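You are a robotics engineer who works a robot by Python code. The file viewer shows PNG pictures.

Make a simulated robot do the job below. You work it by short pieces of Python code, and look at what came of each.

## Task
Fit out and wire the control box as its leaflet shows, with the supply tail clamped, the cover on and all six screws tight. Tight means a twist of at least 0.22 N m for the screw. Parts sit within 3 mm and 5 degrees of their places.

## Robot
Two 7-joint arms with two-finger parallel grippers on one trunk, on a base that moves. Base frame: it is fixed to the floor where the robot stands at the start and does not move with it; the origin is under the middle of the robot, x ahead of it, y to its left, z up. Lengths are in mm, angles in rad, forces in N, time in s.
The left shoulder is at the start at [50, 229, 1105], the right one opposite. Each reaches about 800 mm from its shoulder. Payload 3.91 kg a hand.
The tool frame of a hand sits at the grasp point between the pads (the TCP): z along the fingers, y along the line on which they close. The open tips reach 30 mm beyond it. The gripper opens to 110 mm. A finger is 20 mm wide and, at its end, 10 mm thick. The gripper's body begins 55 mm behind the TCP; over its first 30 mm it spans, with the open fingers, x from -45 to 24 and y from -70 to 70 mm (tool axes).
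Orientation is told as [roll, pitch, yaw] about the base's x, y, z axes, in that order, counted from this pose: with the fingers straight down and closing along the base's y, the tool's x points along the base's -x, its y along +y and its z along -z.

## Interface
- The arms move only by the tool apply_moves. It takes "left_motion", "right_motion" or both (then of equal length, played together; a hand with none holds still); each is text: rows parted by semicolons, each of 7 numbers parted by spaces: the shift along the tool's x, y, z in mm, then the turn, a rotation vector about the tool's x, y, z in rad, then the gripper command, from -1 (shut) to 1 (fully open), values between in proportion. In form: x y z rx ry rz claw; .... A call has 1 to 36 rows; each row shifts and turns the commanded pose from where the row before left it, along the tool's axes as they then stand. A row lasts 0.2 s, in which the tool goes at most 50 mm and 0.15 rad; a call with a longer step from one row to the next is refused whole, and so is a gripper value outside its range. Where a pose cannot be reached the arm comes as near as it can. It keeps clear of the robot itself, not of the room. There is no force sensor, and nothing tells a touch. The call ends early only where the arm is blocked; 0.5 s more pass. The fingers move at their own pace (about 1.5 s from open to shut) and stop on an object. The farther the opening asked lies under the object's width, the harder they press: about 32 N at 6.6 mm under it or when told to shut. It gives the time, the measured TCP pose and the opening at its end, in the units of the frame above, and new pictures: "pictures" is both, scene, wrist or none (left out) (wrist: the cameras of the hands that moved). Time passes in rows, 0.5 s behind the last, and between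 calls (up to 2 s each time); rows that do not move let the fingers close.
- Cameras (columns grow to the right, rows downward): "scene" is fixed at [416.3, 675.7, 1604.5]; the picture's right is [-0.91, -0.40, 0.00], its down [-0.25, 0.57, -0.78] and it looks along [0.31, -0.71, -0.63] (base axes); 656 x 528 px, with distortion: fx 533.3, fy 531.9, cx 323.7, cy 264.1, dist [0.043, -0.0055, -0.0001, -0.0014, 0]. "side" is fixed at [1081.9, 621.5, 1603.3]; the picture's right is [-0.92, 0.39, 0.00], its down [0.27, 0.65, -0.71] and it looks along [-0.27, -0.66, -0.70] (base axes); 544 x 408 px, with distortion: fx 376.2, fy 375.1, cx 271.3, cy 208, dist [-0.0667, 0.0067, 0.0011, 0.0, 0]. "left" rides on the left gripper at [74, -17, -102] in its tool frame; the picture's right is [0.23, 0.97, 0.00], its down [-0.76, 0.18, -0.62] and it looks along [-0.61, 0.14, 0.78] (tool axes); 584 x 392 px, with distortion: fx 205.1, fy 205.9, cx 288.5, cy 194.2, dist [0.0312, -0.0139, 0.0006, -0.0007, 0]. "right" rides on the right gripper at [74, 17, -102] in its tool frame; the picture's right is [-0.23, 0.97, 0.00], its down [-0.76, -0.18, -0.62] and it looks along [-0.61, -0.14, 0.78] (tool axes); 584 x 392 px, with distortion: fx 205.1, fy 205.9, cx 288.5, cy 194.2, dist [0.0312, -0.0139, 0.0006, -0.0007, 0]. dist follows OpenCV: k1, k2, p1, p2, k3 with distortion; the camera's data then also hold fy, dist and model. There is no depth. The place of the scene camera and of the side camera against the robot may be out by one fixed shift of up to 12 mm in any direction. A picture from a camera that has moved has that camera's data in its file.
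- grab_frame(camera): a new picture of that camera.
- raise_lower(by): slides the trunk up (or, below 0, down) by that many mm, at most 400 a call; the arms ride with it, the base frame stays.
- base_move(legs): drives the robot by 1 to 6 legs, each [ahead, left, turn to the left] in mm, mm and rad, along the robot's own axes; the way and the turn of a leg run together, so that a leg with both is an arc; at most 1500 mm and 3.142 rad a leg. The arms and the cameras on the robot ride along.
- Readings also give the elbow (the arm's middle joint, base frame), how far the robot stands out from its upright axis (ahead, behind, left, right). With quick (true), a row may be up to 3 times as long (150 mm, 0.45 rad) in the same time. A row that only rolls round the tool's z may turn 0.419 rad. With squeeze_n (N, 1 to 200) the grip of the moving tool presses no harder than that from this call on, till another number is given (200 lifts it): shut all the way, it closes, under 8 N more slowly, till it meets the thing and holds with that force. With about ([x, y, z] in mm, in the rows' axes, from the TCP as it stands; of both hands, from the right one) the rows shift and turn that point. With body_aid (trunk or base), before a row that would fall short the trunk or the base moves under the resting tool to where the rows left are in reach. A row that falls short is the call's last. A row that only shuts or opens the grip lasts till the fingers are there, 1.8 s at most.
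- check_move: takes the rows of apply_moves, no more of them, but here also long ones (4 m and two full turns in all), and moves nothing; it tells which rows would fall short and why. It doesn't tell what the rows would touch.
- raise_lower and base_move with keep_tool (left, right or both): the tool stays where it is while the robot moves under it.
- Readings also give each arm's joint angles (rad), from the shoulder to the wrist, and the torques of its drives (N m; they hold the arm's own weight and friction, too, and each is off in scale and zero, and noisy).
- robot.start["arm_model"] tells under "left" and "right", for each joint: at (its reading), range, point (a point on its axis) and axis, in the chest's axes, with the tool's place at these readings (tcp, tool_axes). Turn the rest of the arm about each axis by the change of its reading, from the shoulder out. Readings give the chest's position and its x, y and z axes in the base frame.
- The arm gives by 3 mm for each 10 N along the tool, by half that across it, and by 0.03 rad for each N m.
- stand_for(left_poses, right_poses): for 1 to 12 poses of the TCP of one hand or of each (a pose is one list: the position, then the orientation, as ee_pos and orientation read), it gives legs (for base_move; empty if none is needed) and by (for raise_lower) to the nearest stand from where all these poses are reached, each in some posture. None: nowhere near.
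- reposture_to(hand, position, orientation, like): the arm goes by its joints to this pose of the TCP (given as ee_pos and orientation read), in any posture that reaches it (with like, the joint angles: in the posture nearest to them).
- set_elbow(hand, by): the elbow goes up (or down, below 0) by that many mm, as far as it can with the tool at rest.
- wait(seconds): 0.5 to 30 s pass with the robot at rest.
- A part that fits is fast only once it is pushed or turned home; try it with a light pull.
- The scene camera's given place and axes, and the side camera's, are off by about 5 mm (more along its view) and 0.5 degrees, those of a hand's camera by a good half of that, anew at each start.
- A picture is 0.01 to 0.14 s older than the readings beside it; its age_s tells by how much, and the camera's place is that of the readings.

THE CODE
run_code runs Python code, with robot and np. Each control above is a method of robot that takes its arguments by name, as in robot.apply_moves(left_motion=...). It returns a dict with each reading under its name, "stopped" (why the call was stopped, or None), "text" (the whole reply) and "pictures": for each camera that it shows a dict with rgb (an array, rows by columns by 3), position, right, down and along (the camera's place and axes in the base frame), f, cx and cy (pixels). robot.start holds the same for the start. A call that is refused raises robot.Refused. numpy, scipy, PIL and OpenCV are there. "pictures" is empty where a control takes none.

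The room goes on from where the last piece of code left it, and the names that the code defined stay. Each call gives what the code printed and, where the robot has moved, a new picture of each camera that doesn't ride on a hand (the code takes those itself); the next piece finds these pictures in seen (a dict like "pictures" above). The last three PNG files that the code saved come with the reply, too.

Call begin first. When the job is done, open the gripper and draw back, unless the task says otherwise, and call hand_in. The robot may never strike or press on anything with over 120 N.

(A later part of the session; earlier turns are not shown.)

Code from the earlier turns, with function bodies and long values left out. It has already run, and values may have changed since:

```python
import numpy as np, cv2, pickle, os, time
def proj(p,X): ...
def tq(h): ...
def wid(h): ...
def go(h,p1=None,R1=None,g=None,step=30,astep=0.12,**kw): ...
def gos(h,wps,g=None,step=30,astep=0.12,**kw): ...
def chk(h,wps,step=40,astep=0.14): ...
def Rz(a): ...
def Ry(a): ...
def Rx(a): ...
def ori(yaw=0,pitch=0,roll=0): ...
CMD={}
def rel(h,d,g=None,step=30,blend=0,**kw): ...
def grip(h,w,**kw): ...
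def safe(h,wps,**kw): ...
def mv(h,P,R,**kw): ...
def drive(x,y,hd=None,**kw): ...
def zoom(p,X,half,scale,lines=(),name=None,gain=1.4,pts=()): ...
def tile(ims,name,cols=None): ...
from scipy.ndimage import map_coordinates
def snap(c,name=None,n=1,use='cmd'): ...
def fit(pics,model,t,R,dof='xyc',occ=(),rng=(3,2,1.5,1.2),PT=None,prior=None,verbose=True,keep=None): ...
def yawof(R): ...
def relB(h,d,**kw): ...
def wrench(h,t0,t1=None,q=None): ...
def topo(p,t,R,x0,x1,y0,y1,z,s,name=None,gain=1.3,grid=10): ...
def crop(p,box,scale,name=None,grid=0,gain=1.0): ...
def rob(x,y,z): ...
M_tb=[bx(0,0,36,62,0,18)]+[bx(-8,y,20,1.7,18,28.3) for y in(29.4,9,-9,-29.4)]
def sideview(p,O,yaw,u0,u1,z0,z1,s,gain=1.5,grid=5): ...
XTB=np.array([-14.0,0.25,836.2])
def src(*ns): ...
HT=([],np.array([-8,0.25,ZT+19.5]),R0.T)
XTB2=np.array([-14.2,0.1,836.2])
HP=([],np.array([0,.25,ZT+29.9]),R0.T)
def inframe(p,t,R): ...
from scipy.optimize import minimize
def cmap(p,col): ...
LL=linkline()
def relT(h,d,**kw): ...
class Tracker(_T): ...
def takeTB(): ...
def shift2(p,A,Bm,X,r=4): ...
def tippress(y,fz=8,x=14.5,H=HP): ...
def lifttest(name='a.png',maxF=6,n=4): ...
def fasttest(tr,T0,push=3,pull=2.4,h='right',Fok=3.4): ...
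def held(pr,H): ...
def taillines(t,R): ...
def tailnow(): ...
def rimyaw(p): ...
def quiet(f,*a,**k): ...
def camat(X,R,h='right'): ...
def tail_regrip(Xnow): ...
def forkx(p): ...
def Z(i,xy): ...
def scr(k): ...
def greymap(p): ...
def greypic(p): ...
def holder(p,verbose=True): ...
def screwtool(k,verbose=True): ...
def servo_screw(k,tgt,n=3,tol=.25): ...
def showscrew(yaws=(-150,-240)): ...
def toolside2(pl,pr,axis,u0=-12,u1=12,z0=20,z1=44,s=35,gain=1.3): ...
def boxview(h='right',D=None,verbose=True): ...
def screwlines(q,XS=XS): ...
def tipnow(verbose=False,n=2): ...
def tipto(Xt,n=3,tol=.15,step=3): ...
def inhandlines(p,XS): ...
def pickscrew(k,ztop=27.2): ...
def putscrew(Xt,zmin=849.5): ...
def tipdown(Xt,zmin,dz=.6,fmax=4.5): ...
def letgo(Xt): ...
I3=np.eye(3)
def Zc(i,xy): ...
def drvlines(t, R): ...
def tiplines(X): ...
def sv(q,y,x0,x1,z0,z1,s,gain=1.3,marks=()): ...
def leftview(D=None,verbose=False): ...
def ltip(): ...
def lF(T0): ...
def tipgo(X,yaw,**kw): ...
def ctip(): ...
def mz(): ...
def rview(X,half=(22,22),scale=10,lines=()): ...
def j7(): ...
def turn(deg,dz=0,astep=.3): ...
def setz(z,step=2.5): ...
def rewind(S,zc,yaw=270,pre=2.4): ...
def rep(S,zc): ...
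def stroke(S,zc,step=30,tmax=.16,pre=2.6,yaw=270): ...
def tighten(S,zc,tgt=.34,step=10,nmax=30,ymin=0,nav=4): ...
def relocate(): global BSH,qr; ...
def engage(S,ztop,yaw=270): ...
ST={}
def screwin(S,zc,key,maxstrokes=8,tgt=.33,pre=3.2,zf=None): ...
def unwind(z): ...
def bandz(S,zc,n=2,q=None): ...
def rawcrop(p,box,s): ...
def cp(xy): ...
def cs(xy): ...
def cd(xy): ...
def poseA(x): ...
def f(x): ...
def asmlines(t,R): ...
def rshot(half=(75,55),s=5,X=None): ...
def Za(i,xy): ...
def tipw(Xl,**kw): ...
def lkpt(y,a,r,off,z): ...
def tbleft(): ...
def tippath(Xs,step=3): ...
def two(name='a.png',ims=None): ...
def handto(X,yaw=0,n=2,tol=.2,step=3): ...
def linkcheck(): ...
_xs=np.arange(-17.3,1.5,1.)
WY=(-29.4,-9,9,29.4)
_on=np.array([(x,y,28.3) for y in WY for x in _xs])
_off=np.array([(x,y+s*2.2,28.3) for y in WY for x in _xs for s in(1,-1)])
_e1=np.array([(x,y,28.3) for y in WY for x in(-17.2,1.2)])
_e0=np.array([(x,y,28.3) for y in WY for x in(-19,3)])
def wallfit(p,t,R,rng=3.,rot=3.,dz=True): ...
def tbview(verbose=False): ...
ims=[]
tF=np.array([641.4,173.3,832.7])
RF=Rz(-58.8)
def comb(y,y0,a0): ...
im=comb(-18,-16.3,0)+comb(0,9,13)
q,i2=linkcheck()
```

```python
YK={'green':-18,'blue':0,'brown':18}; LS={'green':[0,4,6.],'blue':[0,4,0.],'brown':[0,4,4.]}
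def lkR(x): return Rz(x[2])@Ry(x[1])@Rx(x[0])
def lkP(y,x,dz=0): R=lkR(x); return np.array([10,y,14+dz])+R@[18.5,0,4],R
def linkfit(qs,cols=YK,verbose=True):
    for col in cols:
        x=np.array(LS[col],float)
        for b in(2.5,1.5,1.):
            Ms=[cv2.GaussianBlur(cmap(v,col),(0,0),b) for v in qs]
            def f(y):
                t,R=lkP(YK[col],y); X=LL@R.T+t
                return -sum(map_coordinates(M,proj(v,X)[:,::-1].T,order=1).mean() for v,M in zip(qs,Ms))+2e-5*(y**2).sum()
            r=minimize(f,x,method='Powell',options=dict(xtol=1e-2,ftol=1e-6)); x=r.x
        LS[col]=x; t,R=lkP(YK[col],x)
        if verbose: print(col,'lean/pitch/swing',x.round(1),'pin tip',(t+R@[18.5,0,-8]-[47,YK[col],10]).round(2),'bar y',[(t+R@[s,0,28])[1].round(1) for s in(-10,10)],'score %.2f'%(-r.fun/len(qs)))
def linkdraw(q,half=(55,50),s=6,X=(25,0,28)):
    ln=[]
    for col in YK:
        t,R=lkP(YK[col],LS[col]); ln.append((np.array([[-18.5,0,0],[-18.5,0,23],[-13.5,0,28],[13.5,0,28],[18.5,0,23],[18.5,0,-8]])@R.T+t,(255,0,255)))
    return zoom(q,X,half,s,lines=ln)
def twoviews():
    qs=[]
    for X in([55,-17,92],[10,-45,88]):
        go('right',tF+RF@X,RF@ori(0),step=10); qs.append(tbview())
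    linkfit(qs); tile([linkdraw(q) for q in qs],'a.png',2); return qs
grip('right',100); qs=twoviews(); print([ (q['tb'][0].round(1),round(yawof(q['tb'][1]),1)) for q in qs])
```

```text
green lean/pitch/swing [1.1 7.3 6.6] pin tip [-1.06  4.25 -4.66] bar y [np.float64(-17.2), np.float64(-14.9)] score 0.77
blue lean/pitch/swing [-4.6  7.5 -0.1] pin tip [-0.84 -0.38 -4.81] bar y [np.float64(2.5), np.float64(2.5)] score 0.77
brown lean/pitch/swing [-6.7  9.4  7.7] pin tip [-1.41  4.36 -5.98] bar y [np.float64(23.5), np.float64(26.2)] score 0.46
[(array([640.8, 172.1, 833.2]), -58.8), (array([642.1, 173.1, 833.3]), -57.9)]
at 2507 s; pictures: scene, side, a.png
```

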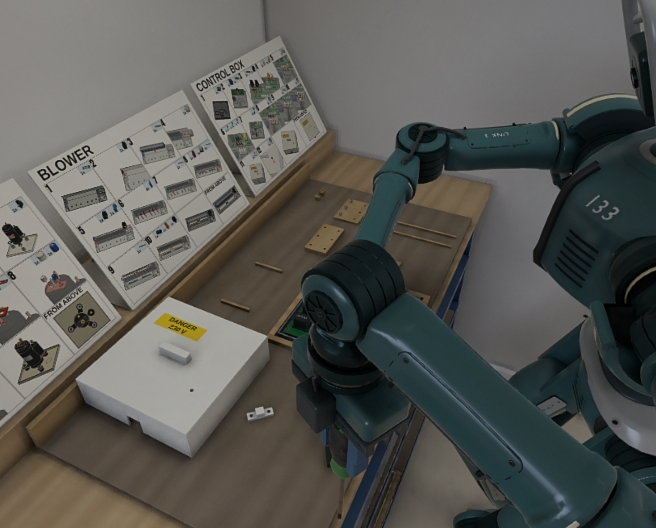

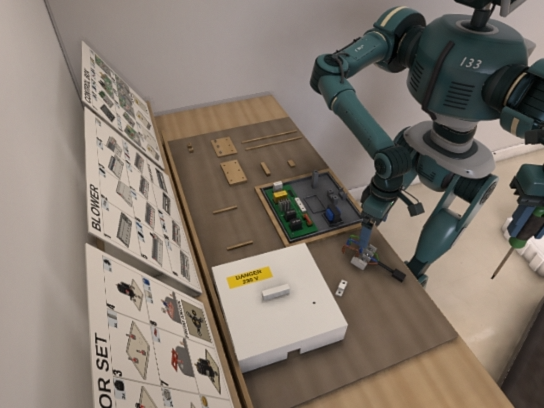

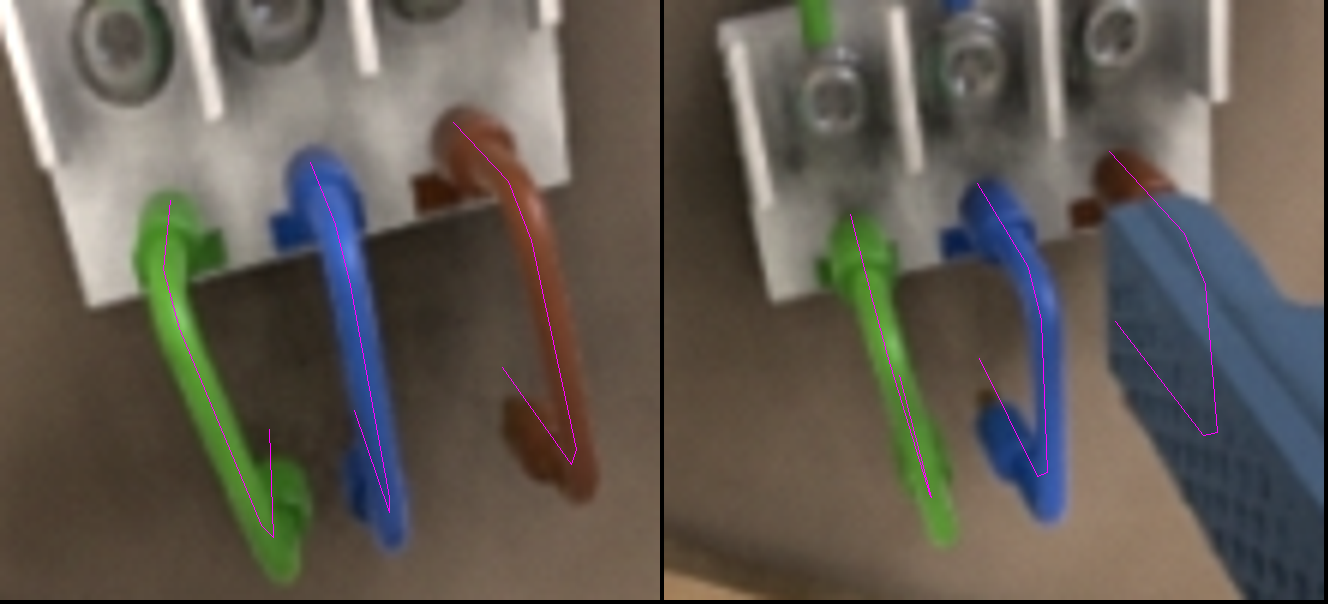

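```python
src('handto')
import inspect
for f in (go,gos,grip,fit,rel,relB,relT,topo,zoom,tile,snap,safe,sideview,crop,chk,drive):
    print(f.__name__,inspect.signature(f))
print(tF,yawof(RF),LS, XTB, XTB2)
print(CMD)
print(HT[1],HT[2], HP[1])
qs=twoviews()
```

```text
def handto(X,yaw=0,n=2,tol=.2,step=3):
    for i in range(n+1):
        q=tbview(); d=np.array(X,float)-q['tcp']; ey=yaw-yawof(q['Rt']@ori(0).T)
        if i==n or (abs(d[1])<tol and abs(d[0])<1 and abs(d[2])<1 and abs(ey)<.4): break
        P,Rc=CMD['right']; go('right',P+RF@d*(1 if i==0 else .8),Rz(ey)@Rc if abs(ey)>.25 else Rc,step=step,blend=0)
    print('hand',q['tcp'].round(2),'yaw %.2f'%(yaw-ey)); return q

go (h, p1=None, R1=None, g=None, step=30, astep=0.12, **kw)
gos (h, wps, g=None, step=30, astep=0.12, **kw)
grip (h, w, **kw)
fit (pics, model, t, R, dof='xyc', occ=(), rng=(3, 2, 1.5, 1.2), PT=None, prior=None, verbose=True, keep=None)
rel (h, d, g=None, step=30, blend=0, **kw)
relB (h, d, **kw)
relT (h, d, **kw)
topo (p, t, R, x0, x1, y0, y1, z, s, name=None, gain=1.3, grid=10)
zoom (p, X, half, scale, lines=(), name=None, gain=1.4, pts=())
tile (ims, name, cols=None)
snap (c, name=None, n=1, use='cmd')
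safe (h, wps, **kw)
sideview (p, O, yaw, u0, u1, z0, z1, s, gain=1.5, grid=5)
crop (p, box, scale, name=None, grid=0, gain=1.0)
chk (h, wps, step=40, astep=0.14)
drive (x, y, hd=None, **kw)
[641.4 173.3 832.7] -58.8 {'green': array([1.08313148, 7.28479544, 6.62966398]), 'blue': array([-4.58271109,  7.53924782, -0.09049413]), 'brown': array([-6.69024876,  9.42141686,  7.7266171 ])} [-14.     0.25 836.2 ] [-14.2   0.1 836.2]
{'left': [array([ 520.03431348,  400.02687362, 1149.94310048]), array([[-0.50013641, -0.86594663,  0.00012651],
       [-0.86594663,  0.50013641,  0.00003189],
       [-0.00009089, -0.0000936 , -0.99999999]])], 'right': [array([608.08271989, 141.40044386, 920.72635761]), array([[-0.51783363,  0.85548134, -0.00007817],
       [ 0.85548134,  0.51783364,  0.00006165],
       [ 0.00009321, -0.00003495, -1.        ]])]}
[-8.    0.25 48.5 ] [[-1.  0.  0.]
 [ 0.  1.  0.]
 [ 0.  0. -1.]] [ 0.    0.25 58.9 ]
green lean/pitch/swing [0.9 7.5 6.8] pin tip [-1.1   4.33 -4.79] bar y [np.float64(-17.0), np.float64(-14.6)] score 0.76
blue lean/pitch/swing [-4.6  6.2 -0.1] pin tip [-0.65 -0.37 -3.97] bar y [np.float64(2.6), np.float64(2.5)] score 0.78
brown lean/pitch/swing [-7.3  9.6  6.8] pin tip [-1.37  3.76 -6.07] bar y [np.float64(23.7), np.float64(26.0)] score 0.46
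at 2510 s; pictures: scene, side, a.png
```

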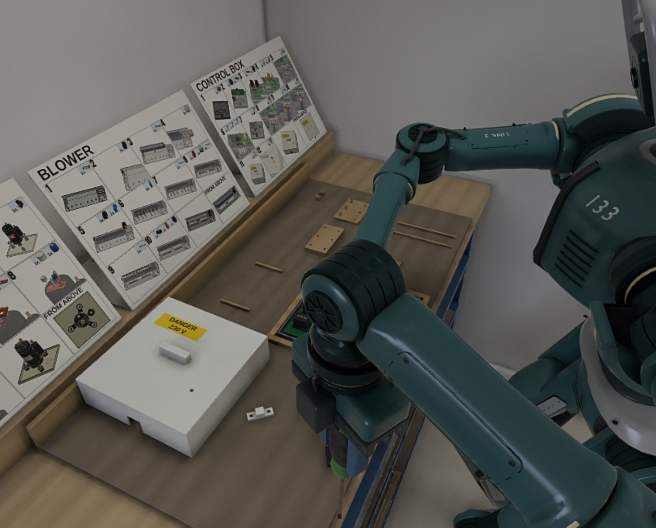

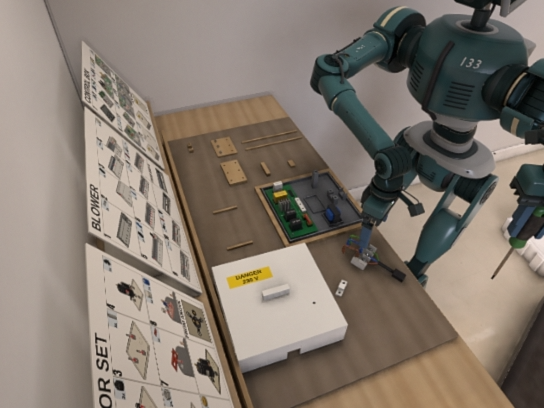

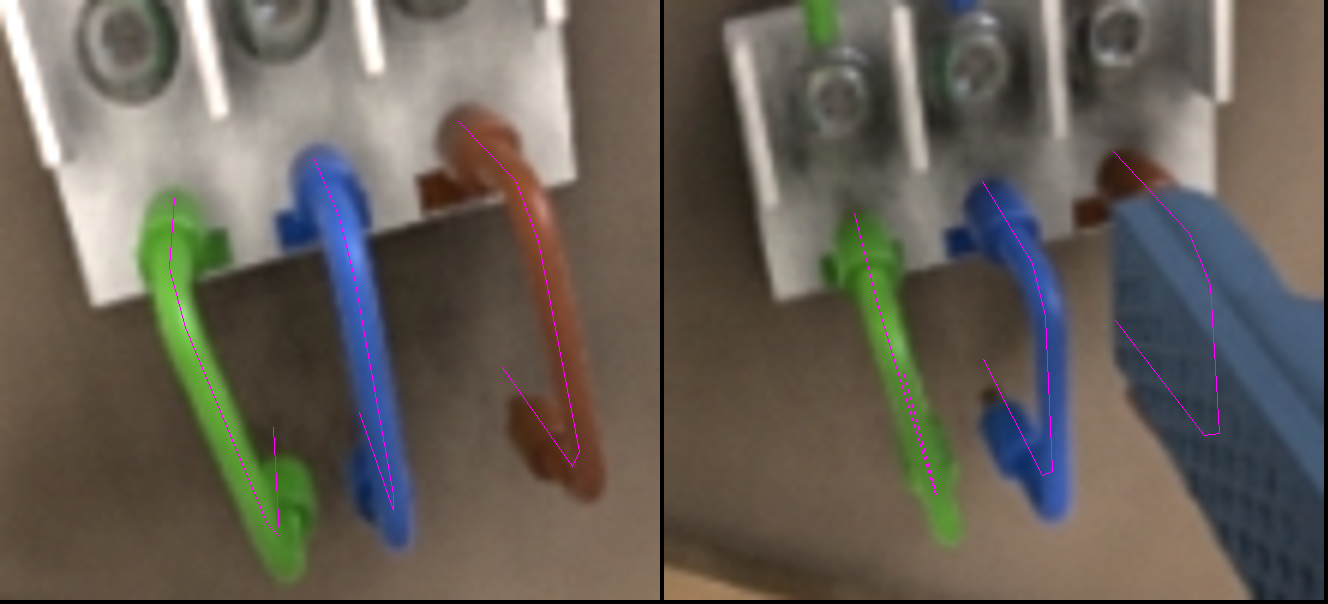

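```python
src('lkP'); print(LL.shape, LL.min(0), LL.max(0))
ims=[zoom(q,(-20,0,20),(130,110),3,lines=asmlines(np.zeros(3),I3)) for q in qs]
tile(ims,'a.png',2)
p=snap('side'); im=zoom(p,tF+RF@[-30,0,15],(45,40),10,lines=asmlines(tF,RF),name='b.png')
```

```text
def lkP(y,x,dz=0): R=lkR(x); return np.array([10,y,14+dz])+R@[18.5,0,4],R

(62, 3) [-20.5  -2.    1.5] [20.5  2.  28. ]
at 2510 s; pictures: a.png, b.png
```

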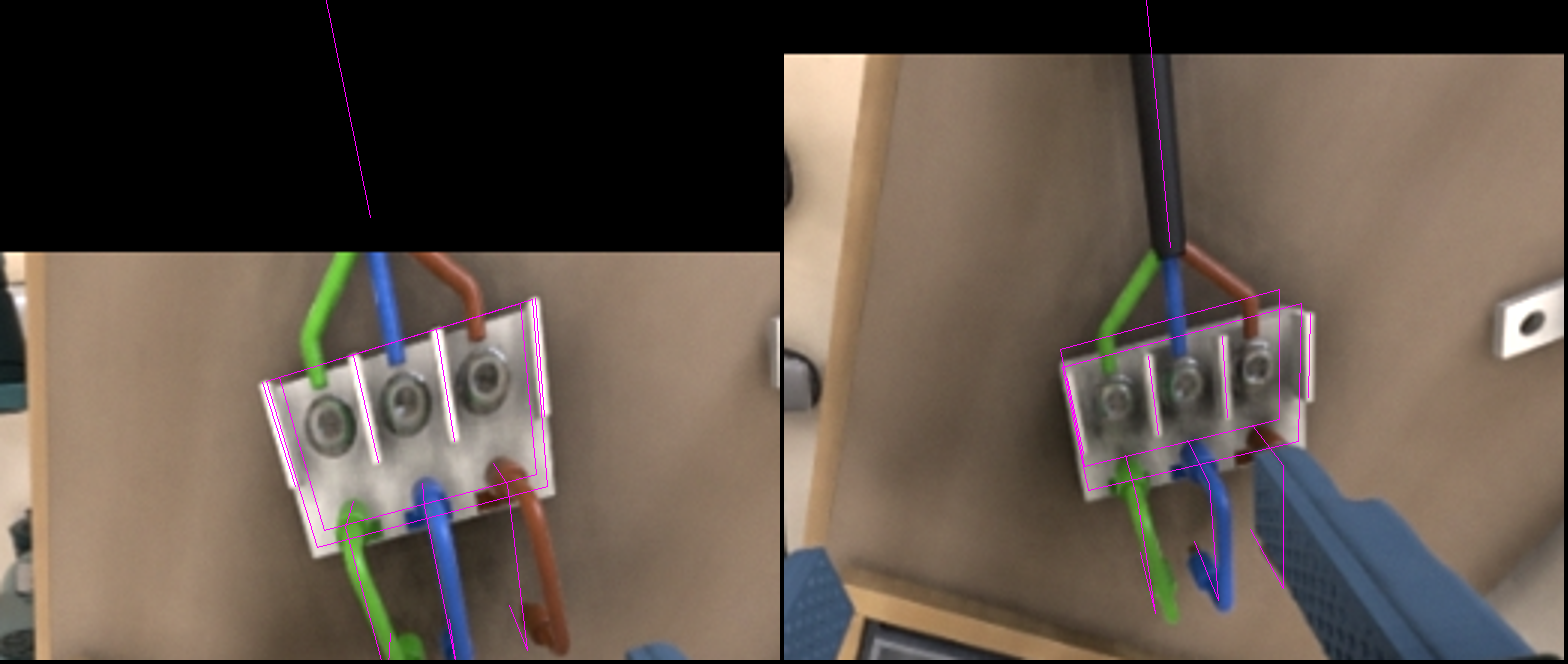

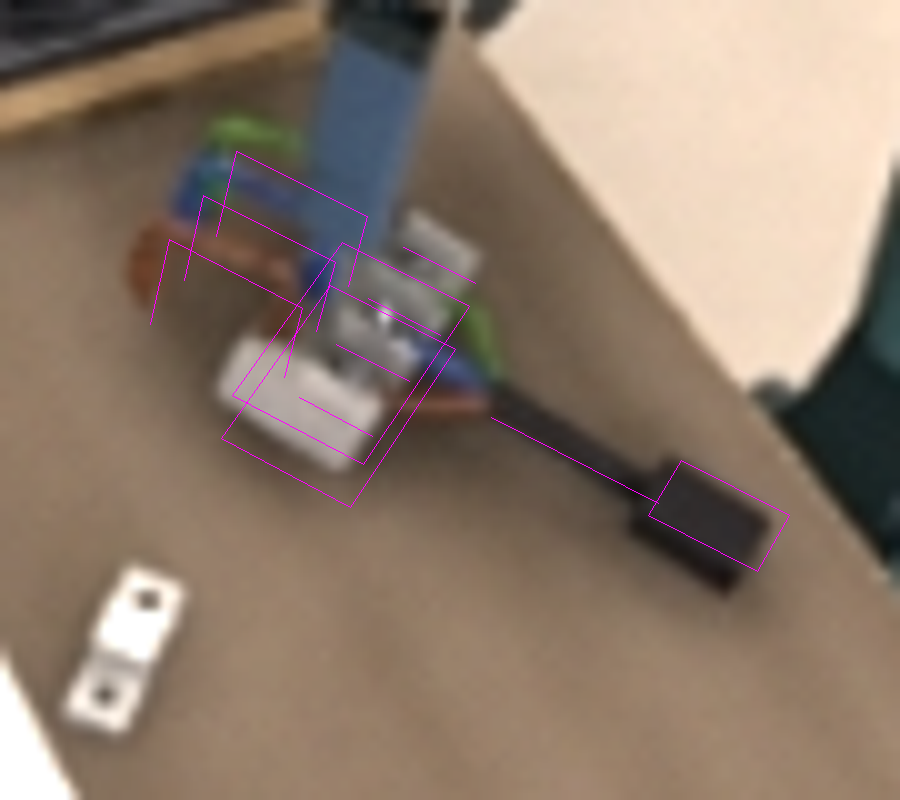

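```python
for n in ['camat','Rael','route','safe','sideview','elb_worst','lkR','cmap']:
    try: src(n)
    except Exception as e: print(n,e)
print(ST.keys() if hasattr(ST,'keys') else type(ST))
rob()
```

```text
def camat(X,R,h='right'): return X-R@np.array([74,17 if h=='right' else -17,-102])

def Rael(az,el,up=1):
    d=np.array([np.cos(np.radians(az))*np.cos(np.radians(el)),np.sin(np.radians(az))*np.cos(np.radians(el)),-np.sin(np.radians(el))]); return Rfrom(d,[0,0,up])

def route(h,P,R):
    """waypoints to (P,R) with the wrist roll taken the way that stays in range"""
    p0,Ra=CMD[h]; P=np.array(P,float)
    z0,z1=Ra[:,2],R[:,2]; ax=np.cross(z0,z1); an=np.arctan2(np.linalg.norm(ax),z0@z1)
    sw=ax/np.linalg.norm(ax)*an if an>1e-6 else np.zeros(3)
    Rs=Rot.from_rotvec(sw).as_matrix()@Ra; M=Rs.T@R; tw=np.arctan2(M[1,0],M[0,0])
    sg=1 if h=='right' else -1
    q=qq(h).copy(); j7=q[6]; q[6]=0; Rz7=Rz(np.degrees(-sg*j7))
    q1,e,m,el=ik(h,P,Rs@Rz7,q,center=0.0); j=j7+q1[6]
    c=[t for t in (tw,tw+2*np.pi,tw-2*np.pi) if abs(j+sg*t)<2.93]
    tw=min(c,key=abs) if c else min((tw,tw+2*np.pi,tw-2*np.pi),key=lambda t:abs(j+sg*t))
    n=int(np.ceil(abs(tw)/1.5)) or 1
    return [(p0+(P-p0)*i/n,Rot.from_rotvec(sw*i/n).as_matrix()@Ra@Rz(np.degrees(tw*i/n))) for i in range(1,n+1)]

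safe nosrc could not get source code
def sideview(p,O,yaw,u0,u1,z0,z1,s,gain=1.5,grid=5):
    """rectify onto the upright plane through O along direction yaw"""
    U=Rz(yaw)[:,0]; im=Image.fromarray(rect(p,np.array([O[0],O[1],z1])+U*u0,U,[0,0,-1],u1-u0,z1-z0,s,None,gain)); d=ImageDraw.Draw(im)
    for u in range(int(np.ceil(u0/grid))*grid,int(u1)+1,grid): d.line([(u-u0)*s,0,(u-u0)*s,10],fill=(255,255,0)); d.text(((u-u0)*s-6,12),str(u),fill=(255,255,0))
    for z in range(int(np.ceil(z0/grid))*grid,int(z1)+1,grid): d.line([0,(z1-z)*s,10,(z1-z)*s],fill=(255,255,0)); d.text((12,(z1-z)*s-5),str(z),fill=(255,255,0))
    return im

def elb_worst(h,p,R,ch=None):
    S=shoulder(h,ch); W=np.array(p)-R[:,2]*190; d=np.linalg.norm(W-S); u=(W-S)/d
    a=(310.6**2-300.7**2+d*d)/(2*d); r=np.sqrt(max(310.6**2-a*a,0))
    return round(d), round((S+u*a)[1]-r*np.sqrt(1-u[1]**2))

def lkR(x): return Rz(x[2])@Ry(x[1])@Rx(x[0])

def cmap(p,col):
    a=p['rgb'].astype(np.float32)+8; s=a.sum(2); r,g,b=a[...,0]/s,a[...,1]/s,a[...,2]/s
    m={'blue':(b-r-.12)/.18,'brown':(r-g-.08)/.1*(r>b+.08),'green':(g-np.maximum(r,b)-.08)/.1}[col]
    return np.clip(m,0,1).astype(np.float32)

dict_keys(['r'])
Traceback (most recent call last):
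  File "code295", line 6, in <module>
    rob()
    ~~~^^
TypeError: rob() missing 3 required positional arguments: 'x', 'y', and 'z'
at 2510 s; pictures: none, as the robot has not moved
```

```python
rel('right',[0,0,30])
P=tF+RF@[-40,-95,85]; print(P)
r=mv('right',P,ori(5)); 
p1=snap('right')
print(CMD['right'][0],p1['position'])
im=zoom(p1,tF+RF@[-30,0,15],(130,80),5,lines=asmlines(tF,RF),name='a.png')
```

```text
[539.41931491 158.30200452 917.7       ]
[539.37347435 158.31939779 917.72251609] [ 464.8  171.9 1021. ]
at 2513 s; pictures: scene, side, a.png
```

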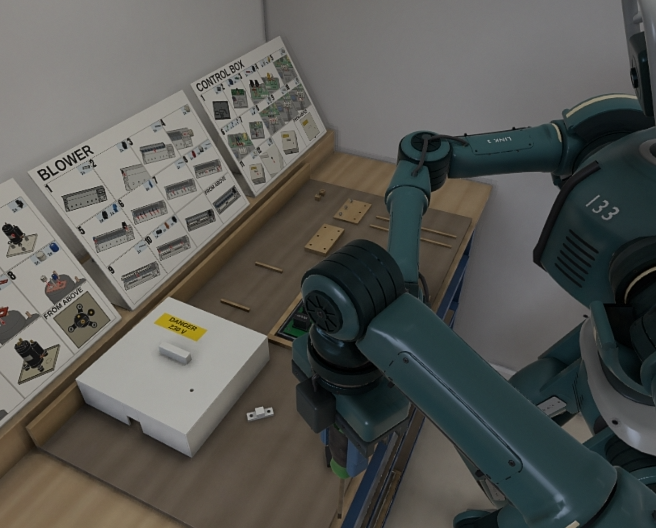

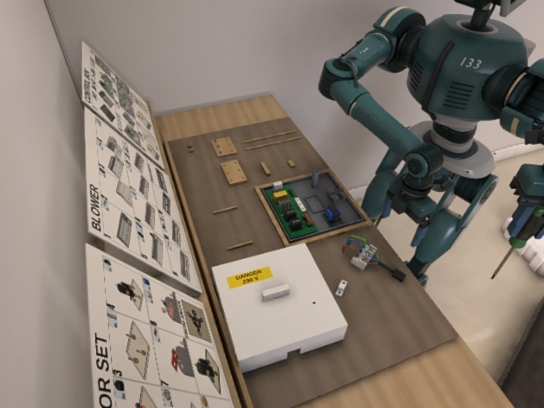

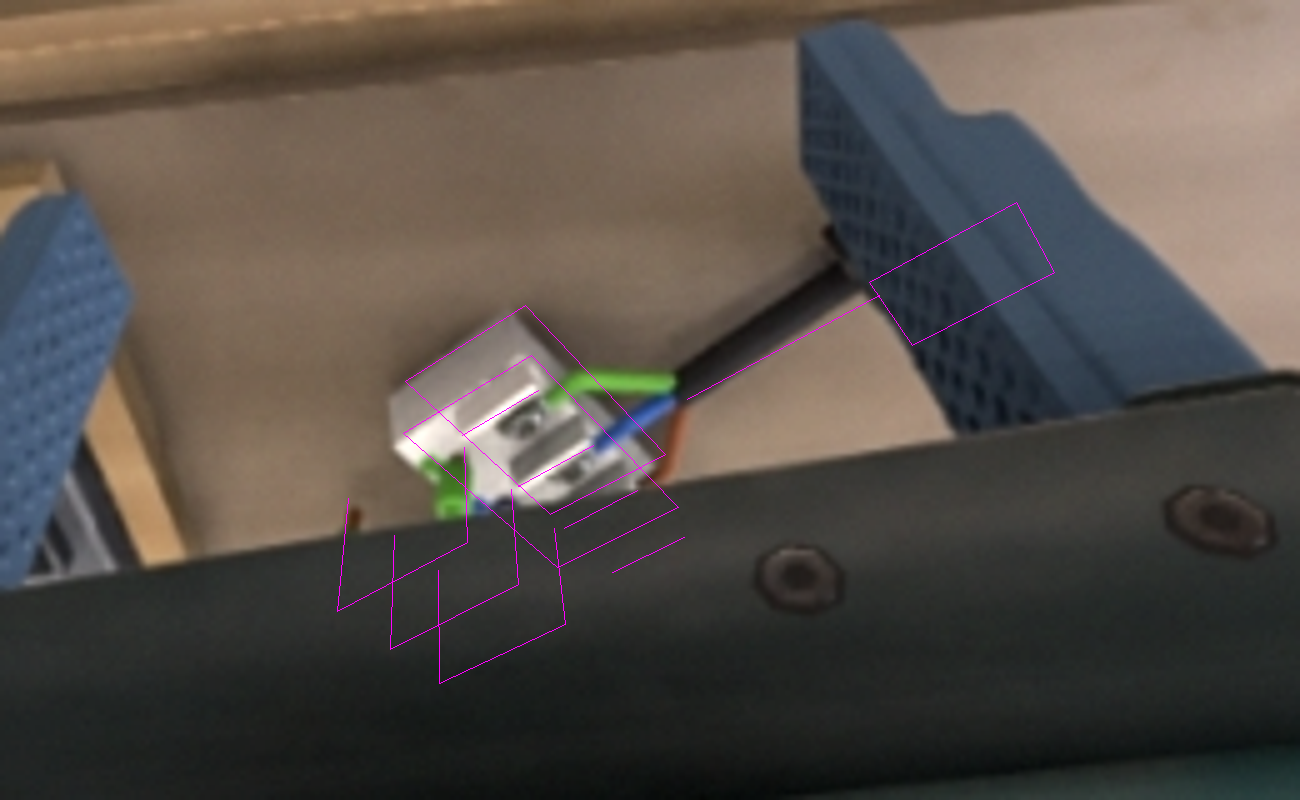

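```python
Rv=Rz(5)@Ry(-25)@ori(0); print(Rv[:,2])
P=tF+RF@[-5,-70,85]; print(P)
r=mv('right',P,Rv); 
p2=snap('right')
print(CMD['right'][0],p2['position'])
im=zoom(p2,tF+RF@[-25,0,15],(140,80),5,lines=asmlines(tF,RF),name='a.png')
```

```text
[ 0.42101007  0.03683361 -0.90630779]
[578.93436674 141.31493064 917.7       ]
[578.8868911  141.20594854 917.75733721] [467.4 149.4 981.9]
at 2514 s; pictures: scene, side, a.png
```

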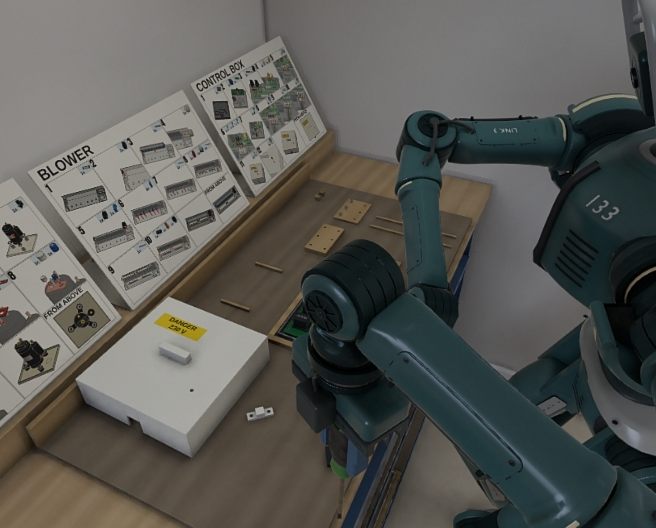

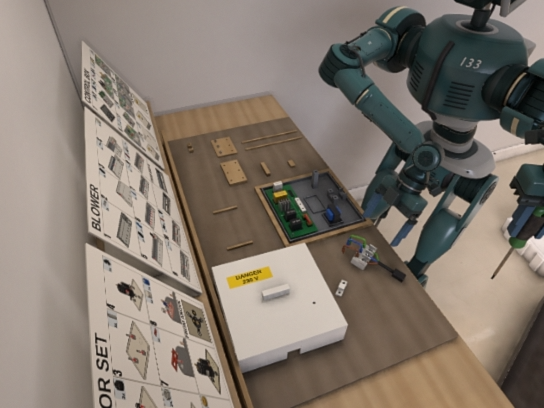

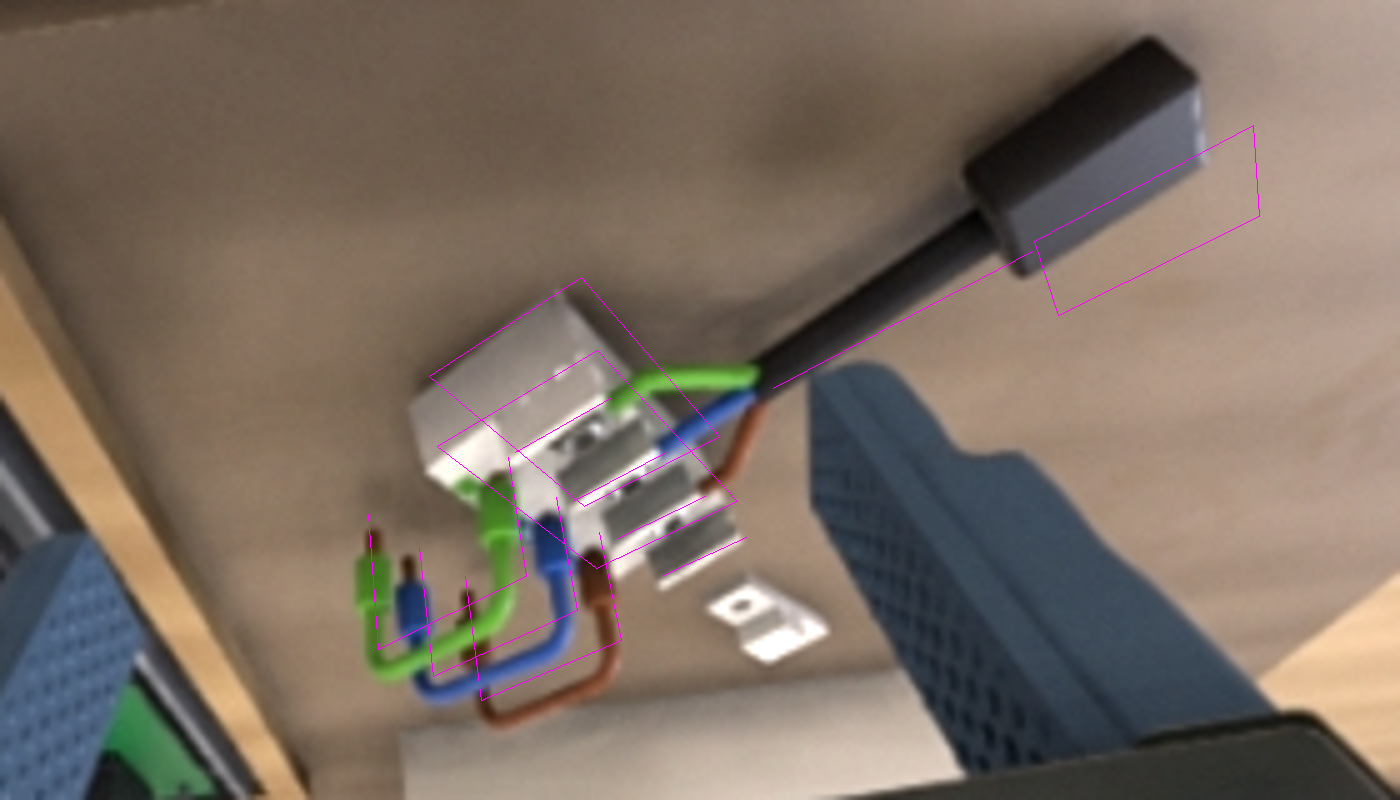

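```python
tF0,RF0=tF.copy(),RF.copy()
tilt=7.9
RF=RF0@Ry(-tilt); tF=tF0+RF0@[-14,0,0]-RF@[-18,0,0]
print(tF,RF[:,0])
im=zoom(p2,tF+RF@[-25,0,15],(140,80),5,lines=asmlines(tF,RF),name='a.png')
```

```text
[643.38361366 170.02466455 835.17400183] [ 0.51311065 -0.84724639  0.13744455]
at 2514 s; pictures: a.png
```

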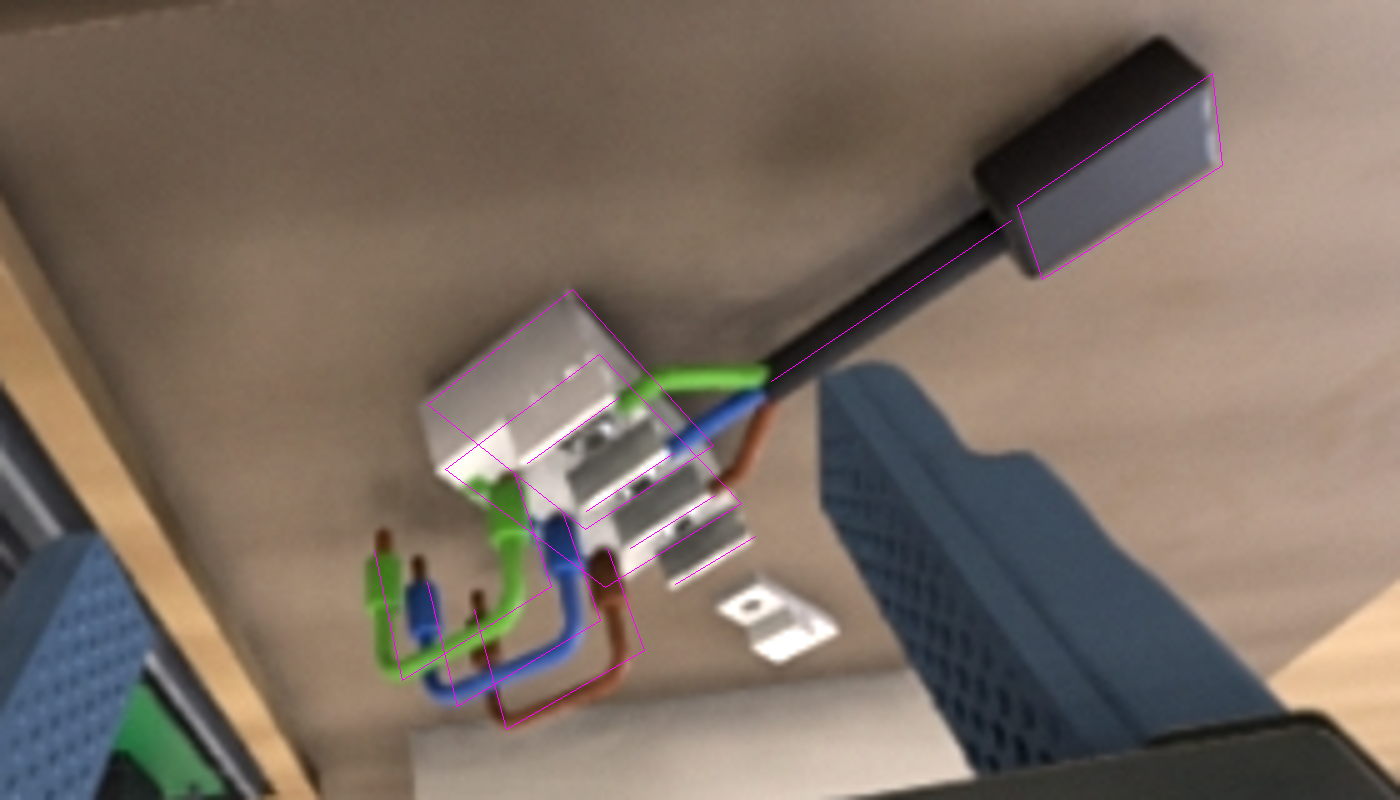

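```python
t2,R2,x2,s2=wallfit(p2,tF,RF); print(x2.round(2),s2)
q2=inframe(p2,t2,R2)
rel('right',[0,0,25])
mv('right',tF+RF@[10,-45,100],RF@ori(0))
qs=[]
for X in([10,-35,92],[55,-17,92]):
    go('right',tF+RF@X,RF@ori(0),step=10); qs.append(tbview(True))
LSD={c:0. for c in YK}
def linkfit2(qs,cols=YK):
    for col in cols:
        x=np.r_[LS[col],LSD[col]]
        for b in(2.,1.2,.8):
            Ms=[cv2.GaussianBlur(cmap(v,col),(0,0),b) for v in qs]
            def f(y):
                t,R=lkP(YK[col],y[:3],y[3]); X=LL@R.T+t
                return -sum(map_coordinates(M,proj(v,X)[:,::-1].T,order=1).mean() for v,M in zip(qs,Ms))+2e-5*(y**2).sum()
            r=minimize(f,x,method='Powell',options=dict(xtol=1e-2,ftol=1e-6)); x=r.x
        LS[col]=x[:3]; LSD[col]=x[3]; t,R=lkP(YK[col],x[:3],x[3])
        print(col,'lean/pitch/swing/dz',x.round(1),'pin tip',(t+R@[18.5,0,-8]-[47,YK[col],10]).round(2),'bar y',[float((t+R@[s,0,28])[1].round(1)) for s in(-10,10)],'score %.2f'%(-r.fun/len(qs)))
def linkdraw(q,half=(55,50),s=6,X=(25,0,28)):
    ln=[]
    for col in YK:
        t,R=lkP(YK[col],LS[col],LSD[col]); ln.append((np.array([[-18.5,0,0],[-18.5,0,23],[-13.5,0,28],[13.5,0,28],[18.5,0,23],[18.5,0,-8]])@R.T+t,(255,0,255)))
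    return zoom(q,X,half,s,lines=ln)
linkfit2(qs+[q2]); tile([linkdraw(q,s=5) for q in qs+[q2]],'a.png',3)
```

```text
[ 0.88 -1.69  0.17  0.86] 51.739396623253455
wallfit [-0.81  0.43  0.45 -0.42] 75.2
wallfit [ 0.06 -0.38 -0.01 -1.19] 110.9
green lean/pitch/swing/dz [ 0.8 12.9  7.2  2.3] pin tip [-2.11  4.46 -5.86] bar y [-16.5, -14.0] score 0.87
blue lean/pitch/swing/dz [-3.5 10.4  0.   1.7] pin tip [-1.33 -0.22 -4.93] bar y [1.9, 1.9] score 0.84
brown lean/pitch/swing/dz [-3.8 10.6  7.7  1.9] pin tip [-1.65  4.5  -4.81] bar y [22.0, 24.6] score 0.79
at 2520 s; pictures: scene, side, a.png
```

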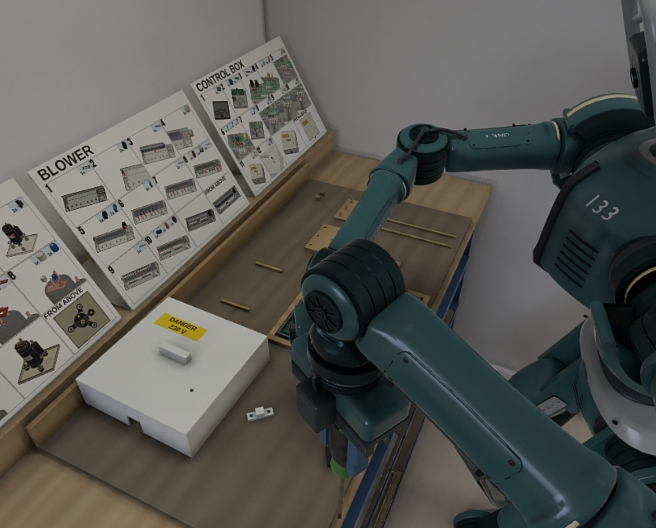

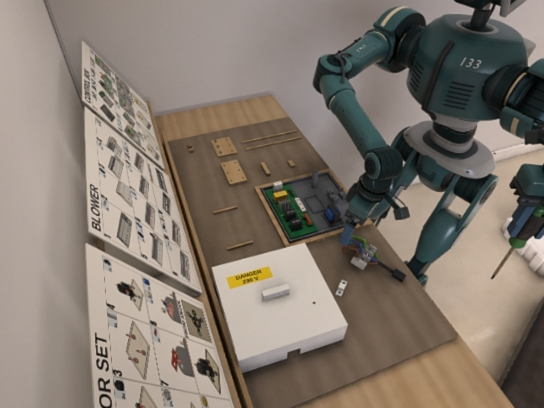

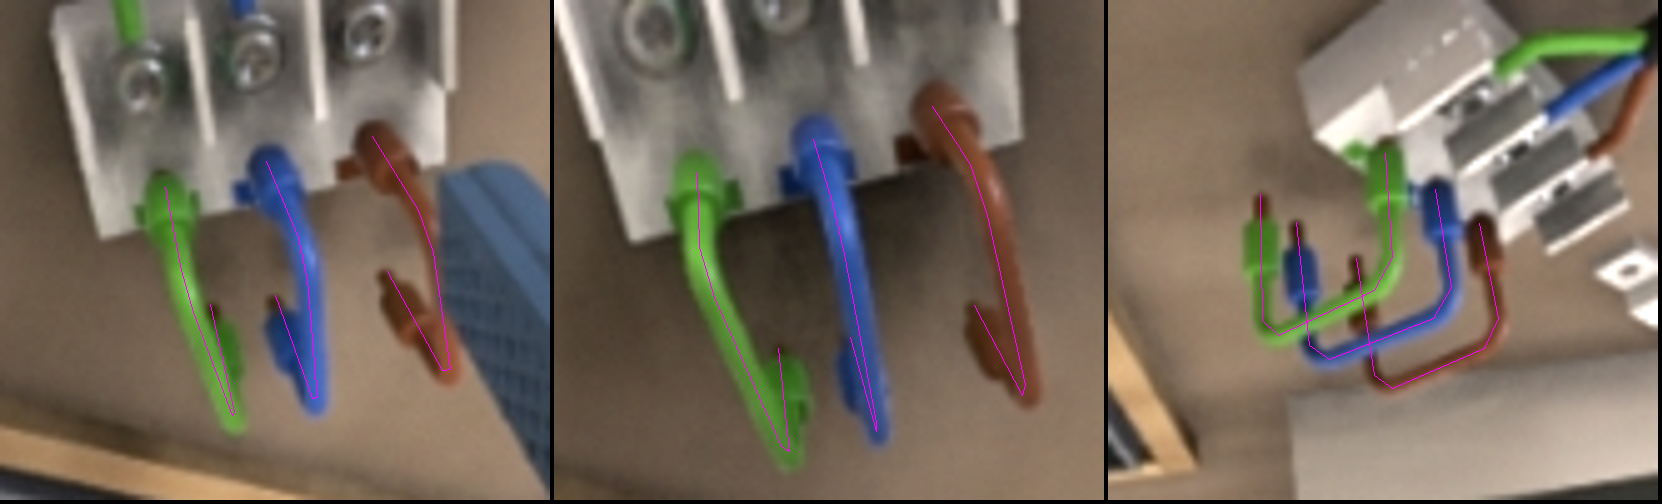

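```python
def lkq(q,col,free=(0,2)):
    x=np.r_[LS[col],LSD[col]]; x0=x.copy(); free=list(free)
    for b in(2.,1.):
        M=cv2.GaussianBlur(cmap(q,col),(0,0),b)
        def f(v):
            y=x.copy(); y[free]=v; t,R=lkP(YK[col],y[:3],y[3]); X=LL@R.T+t
            return -map_coordinates(M,proj(q,X)[:,::-1].T,order=1).mean()+2e-4*((y-x0)**2).sum()
        r=minimize(f,x[free],method='Powell',options=dict(xtol=1e-2,ftol=1e-6)); x[free]=r.x
    LS[col]=x[:3]; t,R=lkP(YK[col],x[:3],x[3]); e=(t+R@[18.5,0,-8]-[47,YK[col],10])
    print('  ',col,'lean %.1f swing %.1f pin y %.2f'%(x[0],x[2],e[1]),'bar',[float((t+R@[s,0,28])[1].round(1)) for s in(-10,13)],'sc %.2f'%-r.fun); return e[1]
grip('right',60); print(wid('right'))
go('right',tF+RF@[36,0,90],RF@ori(0),step=10); q=handto([36,0,64+14],0,n=1)
go('right',CMD['right'][0]+RF@[0,0,-14],CMD['right'][1],step=4); q=handto([36,-1,64],0,n=1)
e=lkq(q,'brown')
for i in range(6):
    if e<.6: break
    d=2.0 if e>3 else min(1.2,e*.8)
    go('right',CMD['right'][0]+RF@[0,-d,0],CMD['right'][1],step=1); q=tbview(); print(q['tcp'].round(2)); e=lkq(q,'brown')
tile([linkdraw(q)],'a.png')
```

```text
60.5
hand [34.74 -0.95 78.21] yaw 0.11
hand [35.66 -0.95 64.18] yaw -0.25
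   brown lean -4.9 swing 8.0 pin y 4.65 bar [22.7, 25.9] sc 0.81
[35.03 -2.4  64.24]
   brown lean -5.1 swing 8.7 pin y 5.02 bar [23.0, 26.4] sc 0.86
[35.05 -4.97 63.48]
   brown lean -4.7 swing 7.8 pin y 4.51 bar [22.5, 25.6] sc 0.81
[36.38 -7.97 64.44]
   brown lean -4.8 swing 5.2 pin y 2.87 bar [22.0, 24.0] sc 0.85
[35.72 -9.32 64.53]
   brown lean -5.3 swing 2.5 pin y 1.19 bar [21.6, 22.6] sc 0.89
[35.04 -9.63 64.94]
   brown lean -5.2 swing 1.0 pin y 0.24 bar [21.1, 21.5] sc 0.88
at 2527 s; pictures: scene, side, a.png
```

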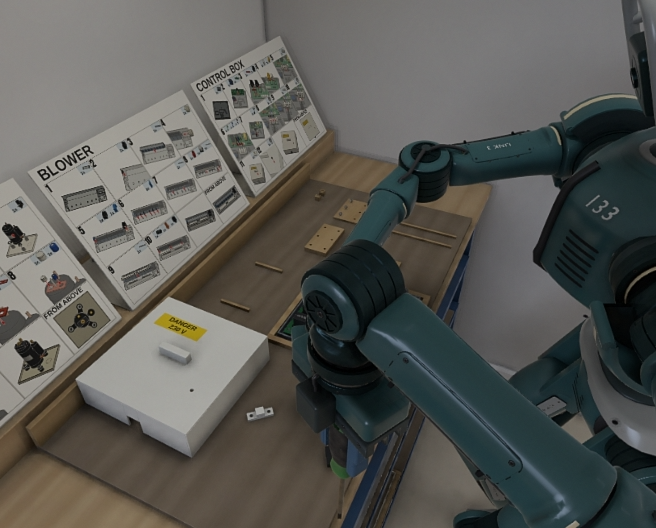

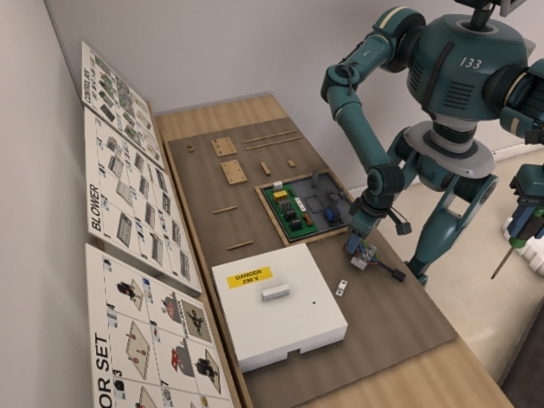

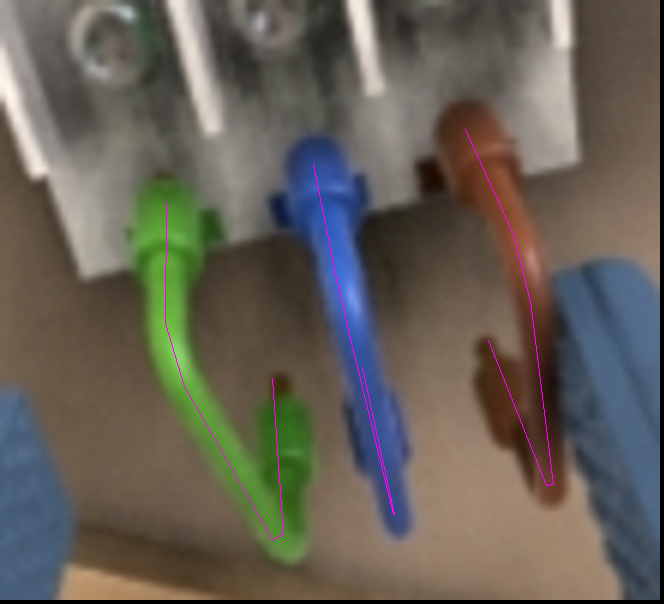

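```python
def finglines(q,w,th=10):
    L_=[]
    for s in(1,-1):
        for z in(29,19,9):
            L_.append((np.array([[-10,s*w/2,z],[10,s*w/2,z],[10,s*(w/2+th),z],[-10,s*(w/2+th),z],[-10,s*w/2,z]])@q['Rt'].T+q['tcp'],(255,255,0) if z==29 else (0,255,255)))
    return L_
im=zoom(q,(35,0,40),(90,50),8,lines=finglines(q,wid('right')),name='a.png'); print(wid('right'))
go('right',CMD['right'][0]+RF@[0,3,0],CMD['right'][1],step=2); go('right',CMD['right'][0]+RF@[0,0,20],CMD['right'][1],step=5)
q=tbview(); 
for c in YK: lkq(q,c)
```

```text
60.5
   green lean 0.9 swing 9.1 pin y 5.62 bar [-16.0, -12.5] sc 0.90
   blue lean -4.4 swing -0.1 pin y -0.34 bar [2.4, 2.4] sc 0.83
   brown lean -4.8 swing 1.6 pin y 0.64 bar [21.1, 21.7] sc 0.93
at 2529 s; pictures: scene, side, a.png
```

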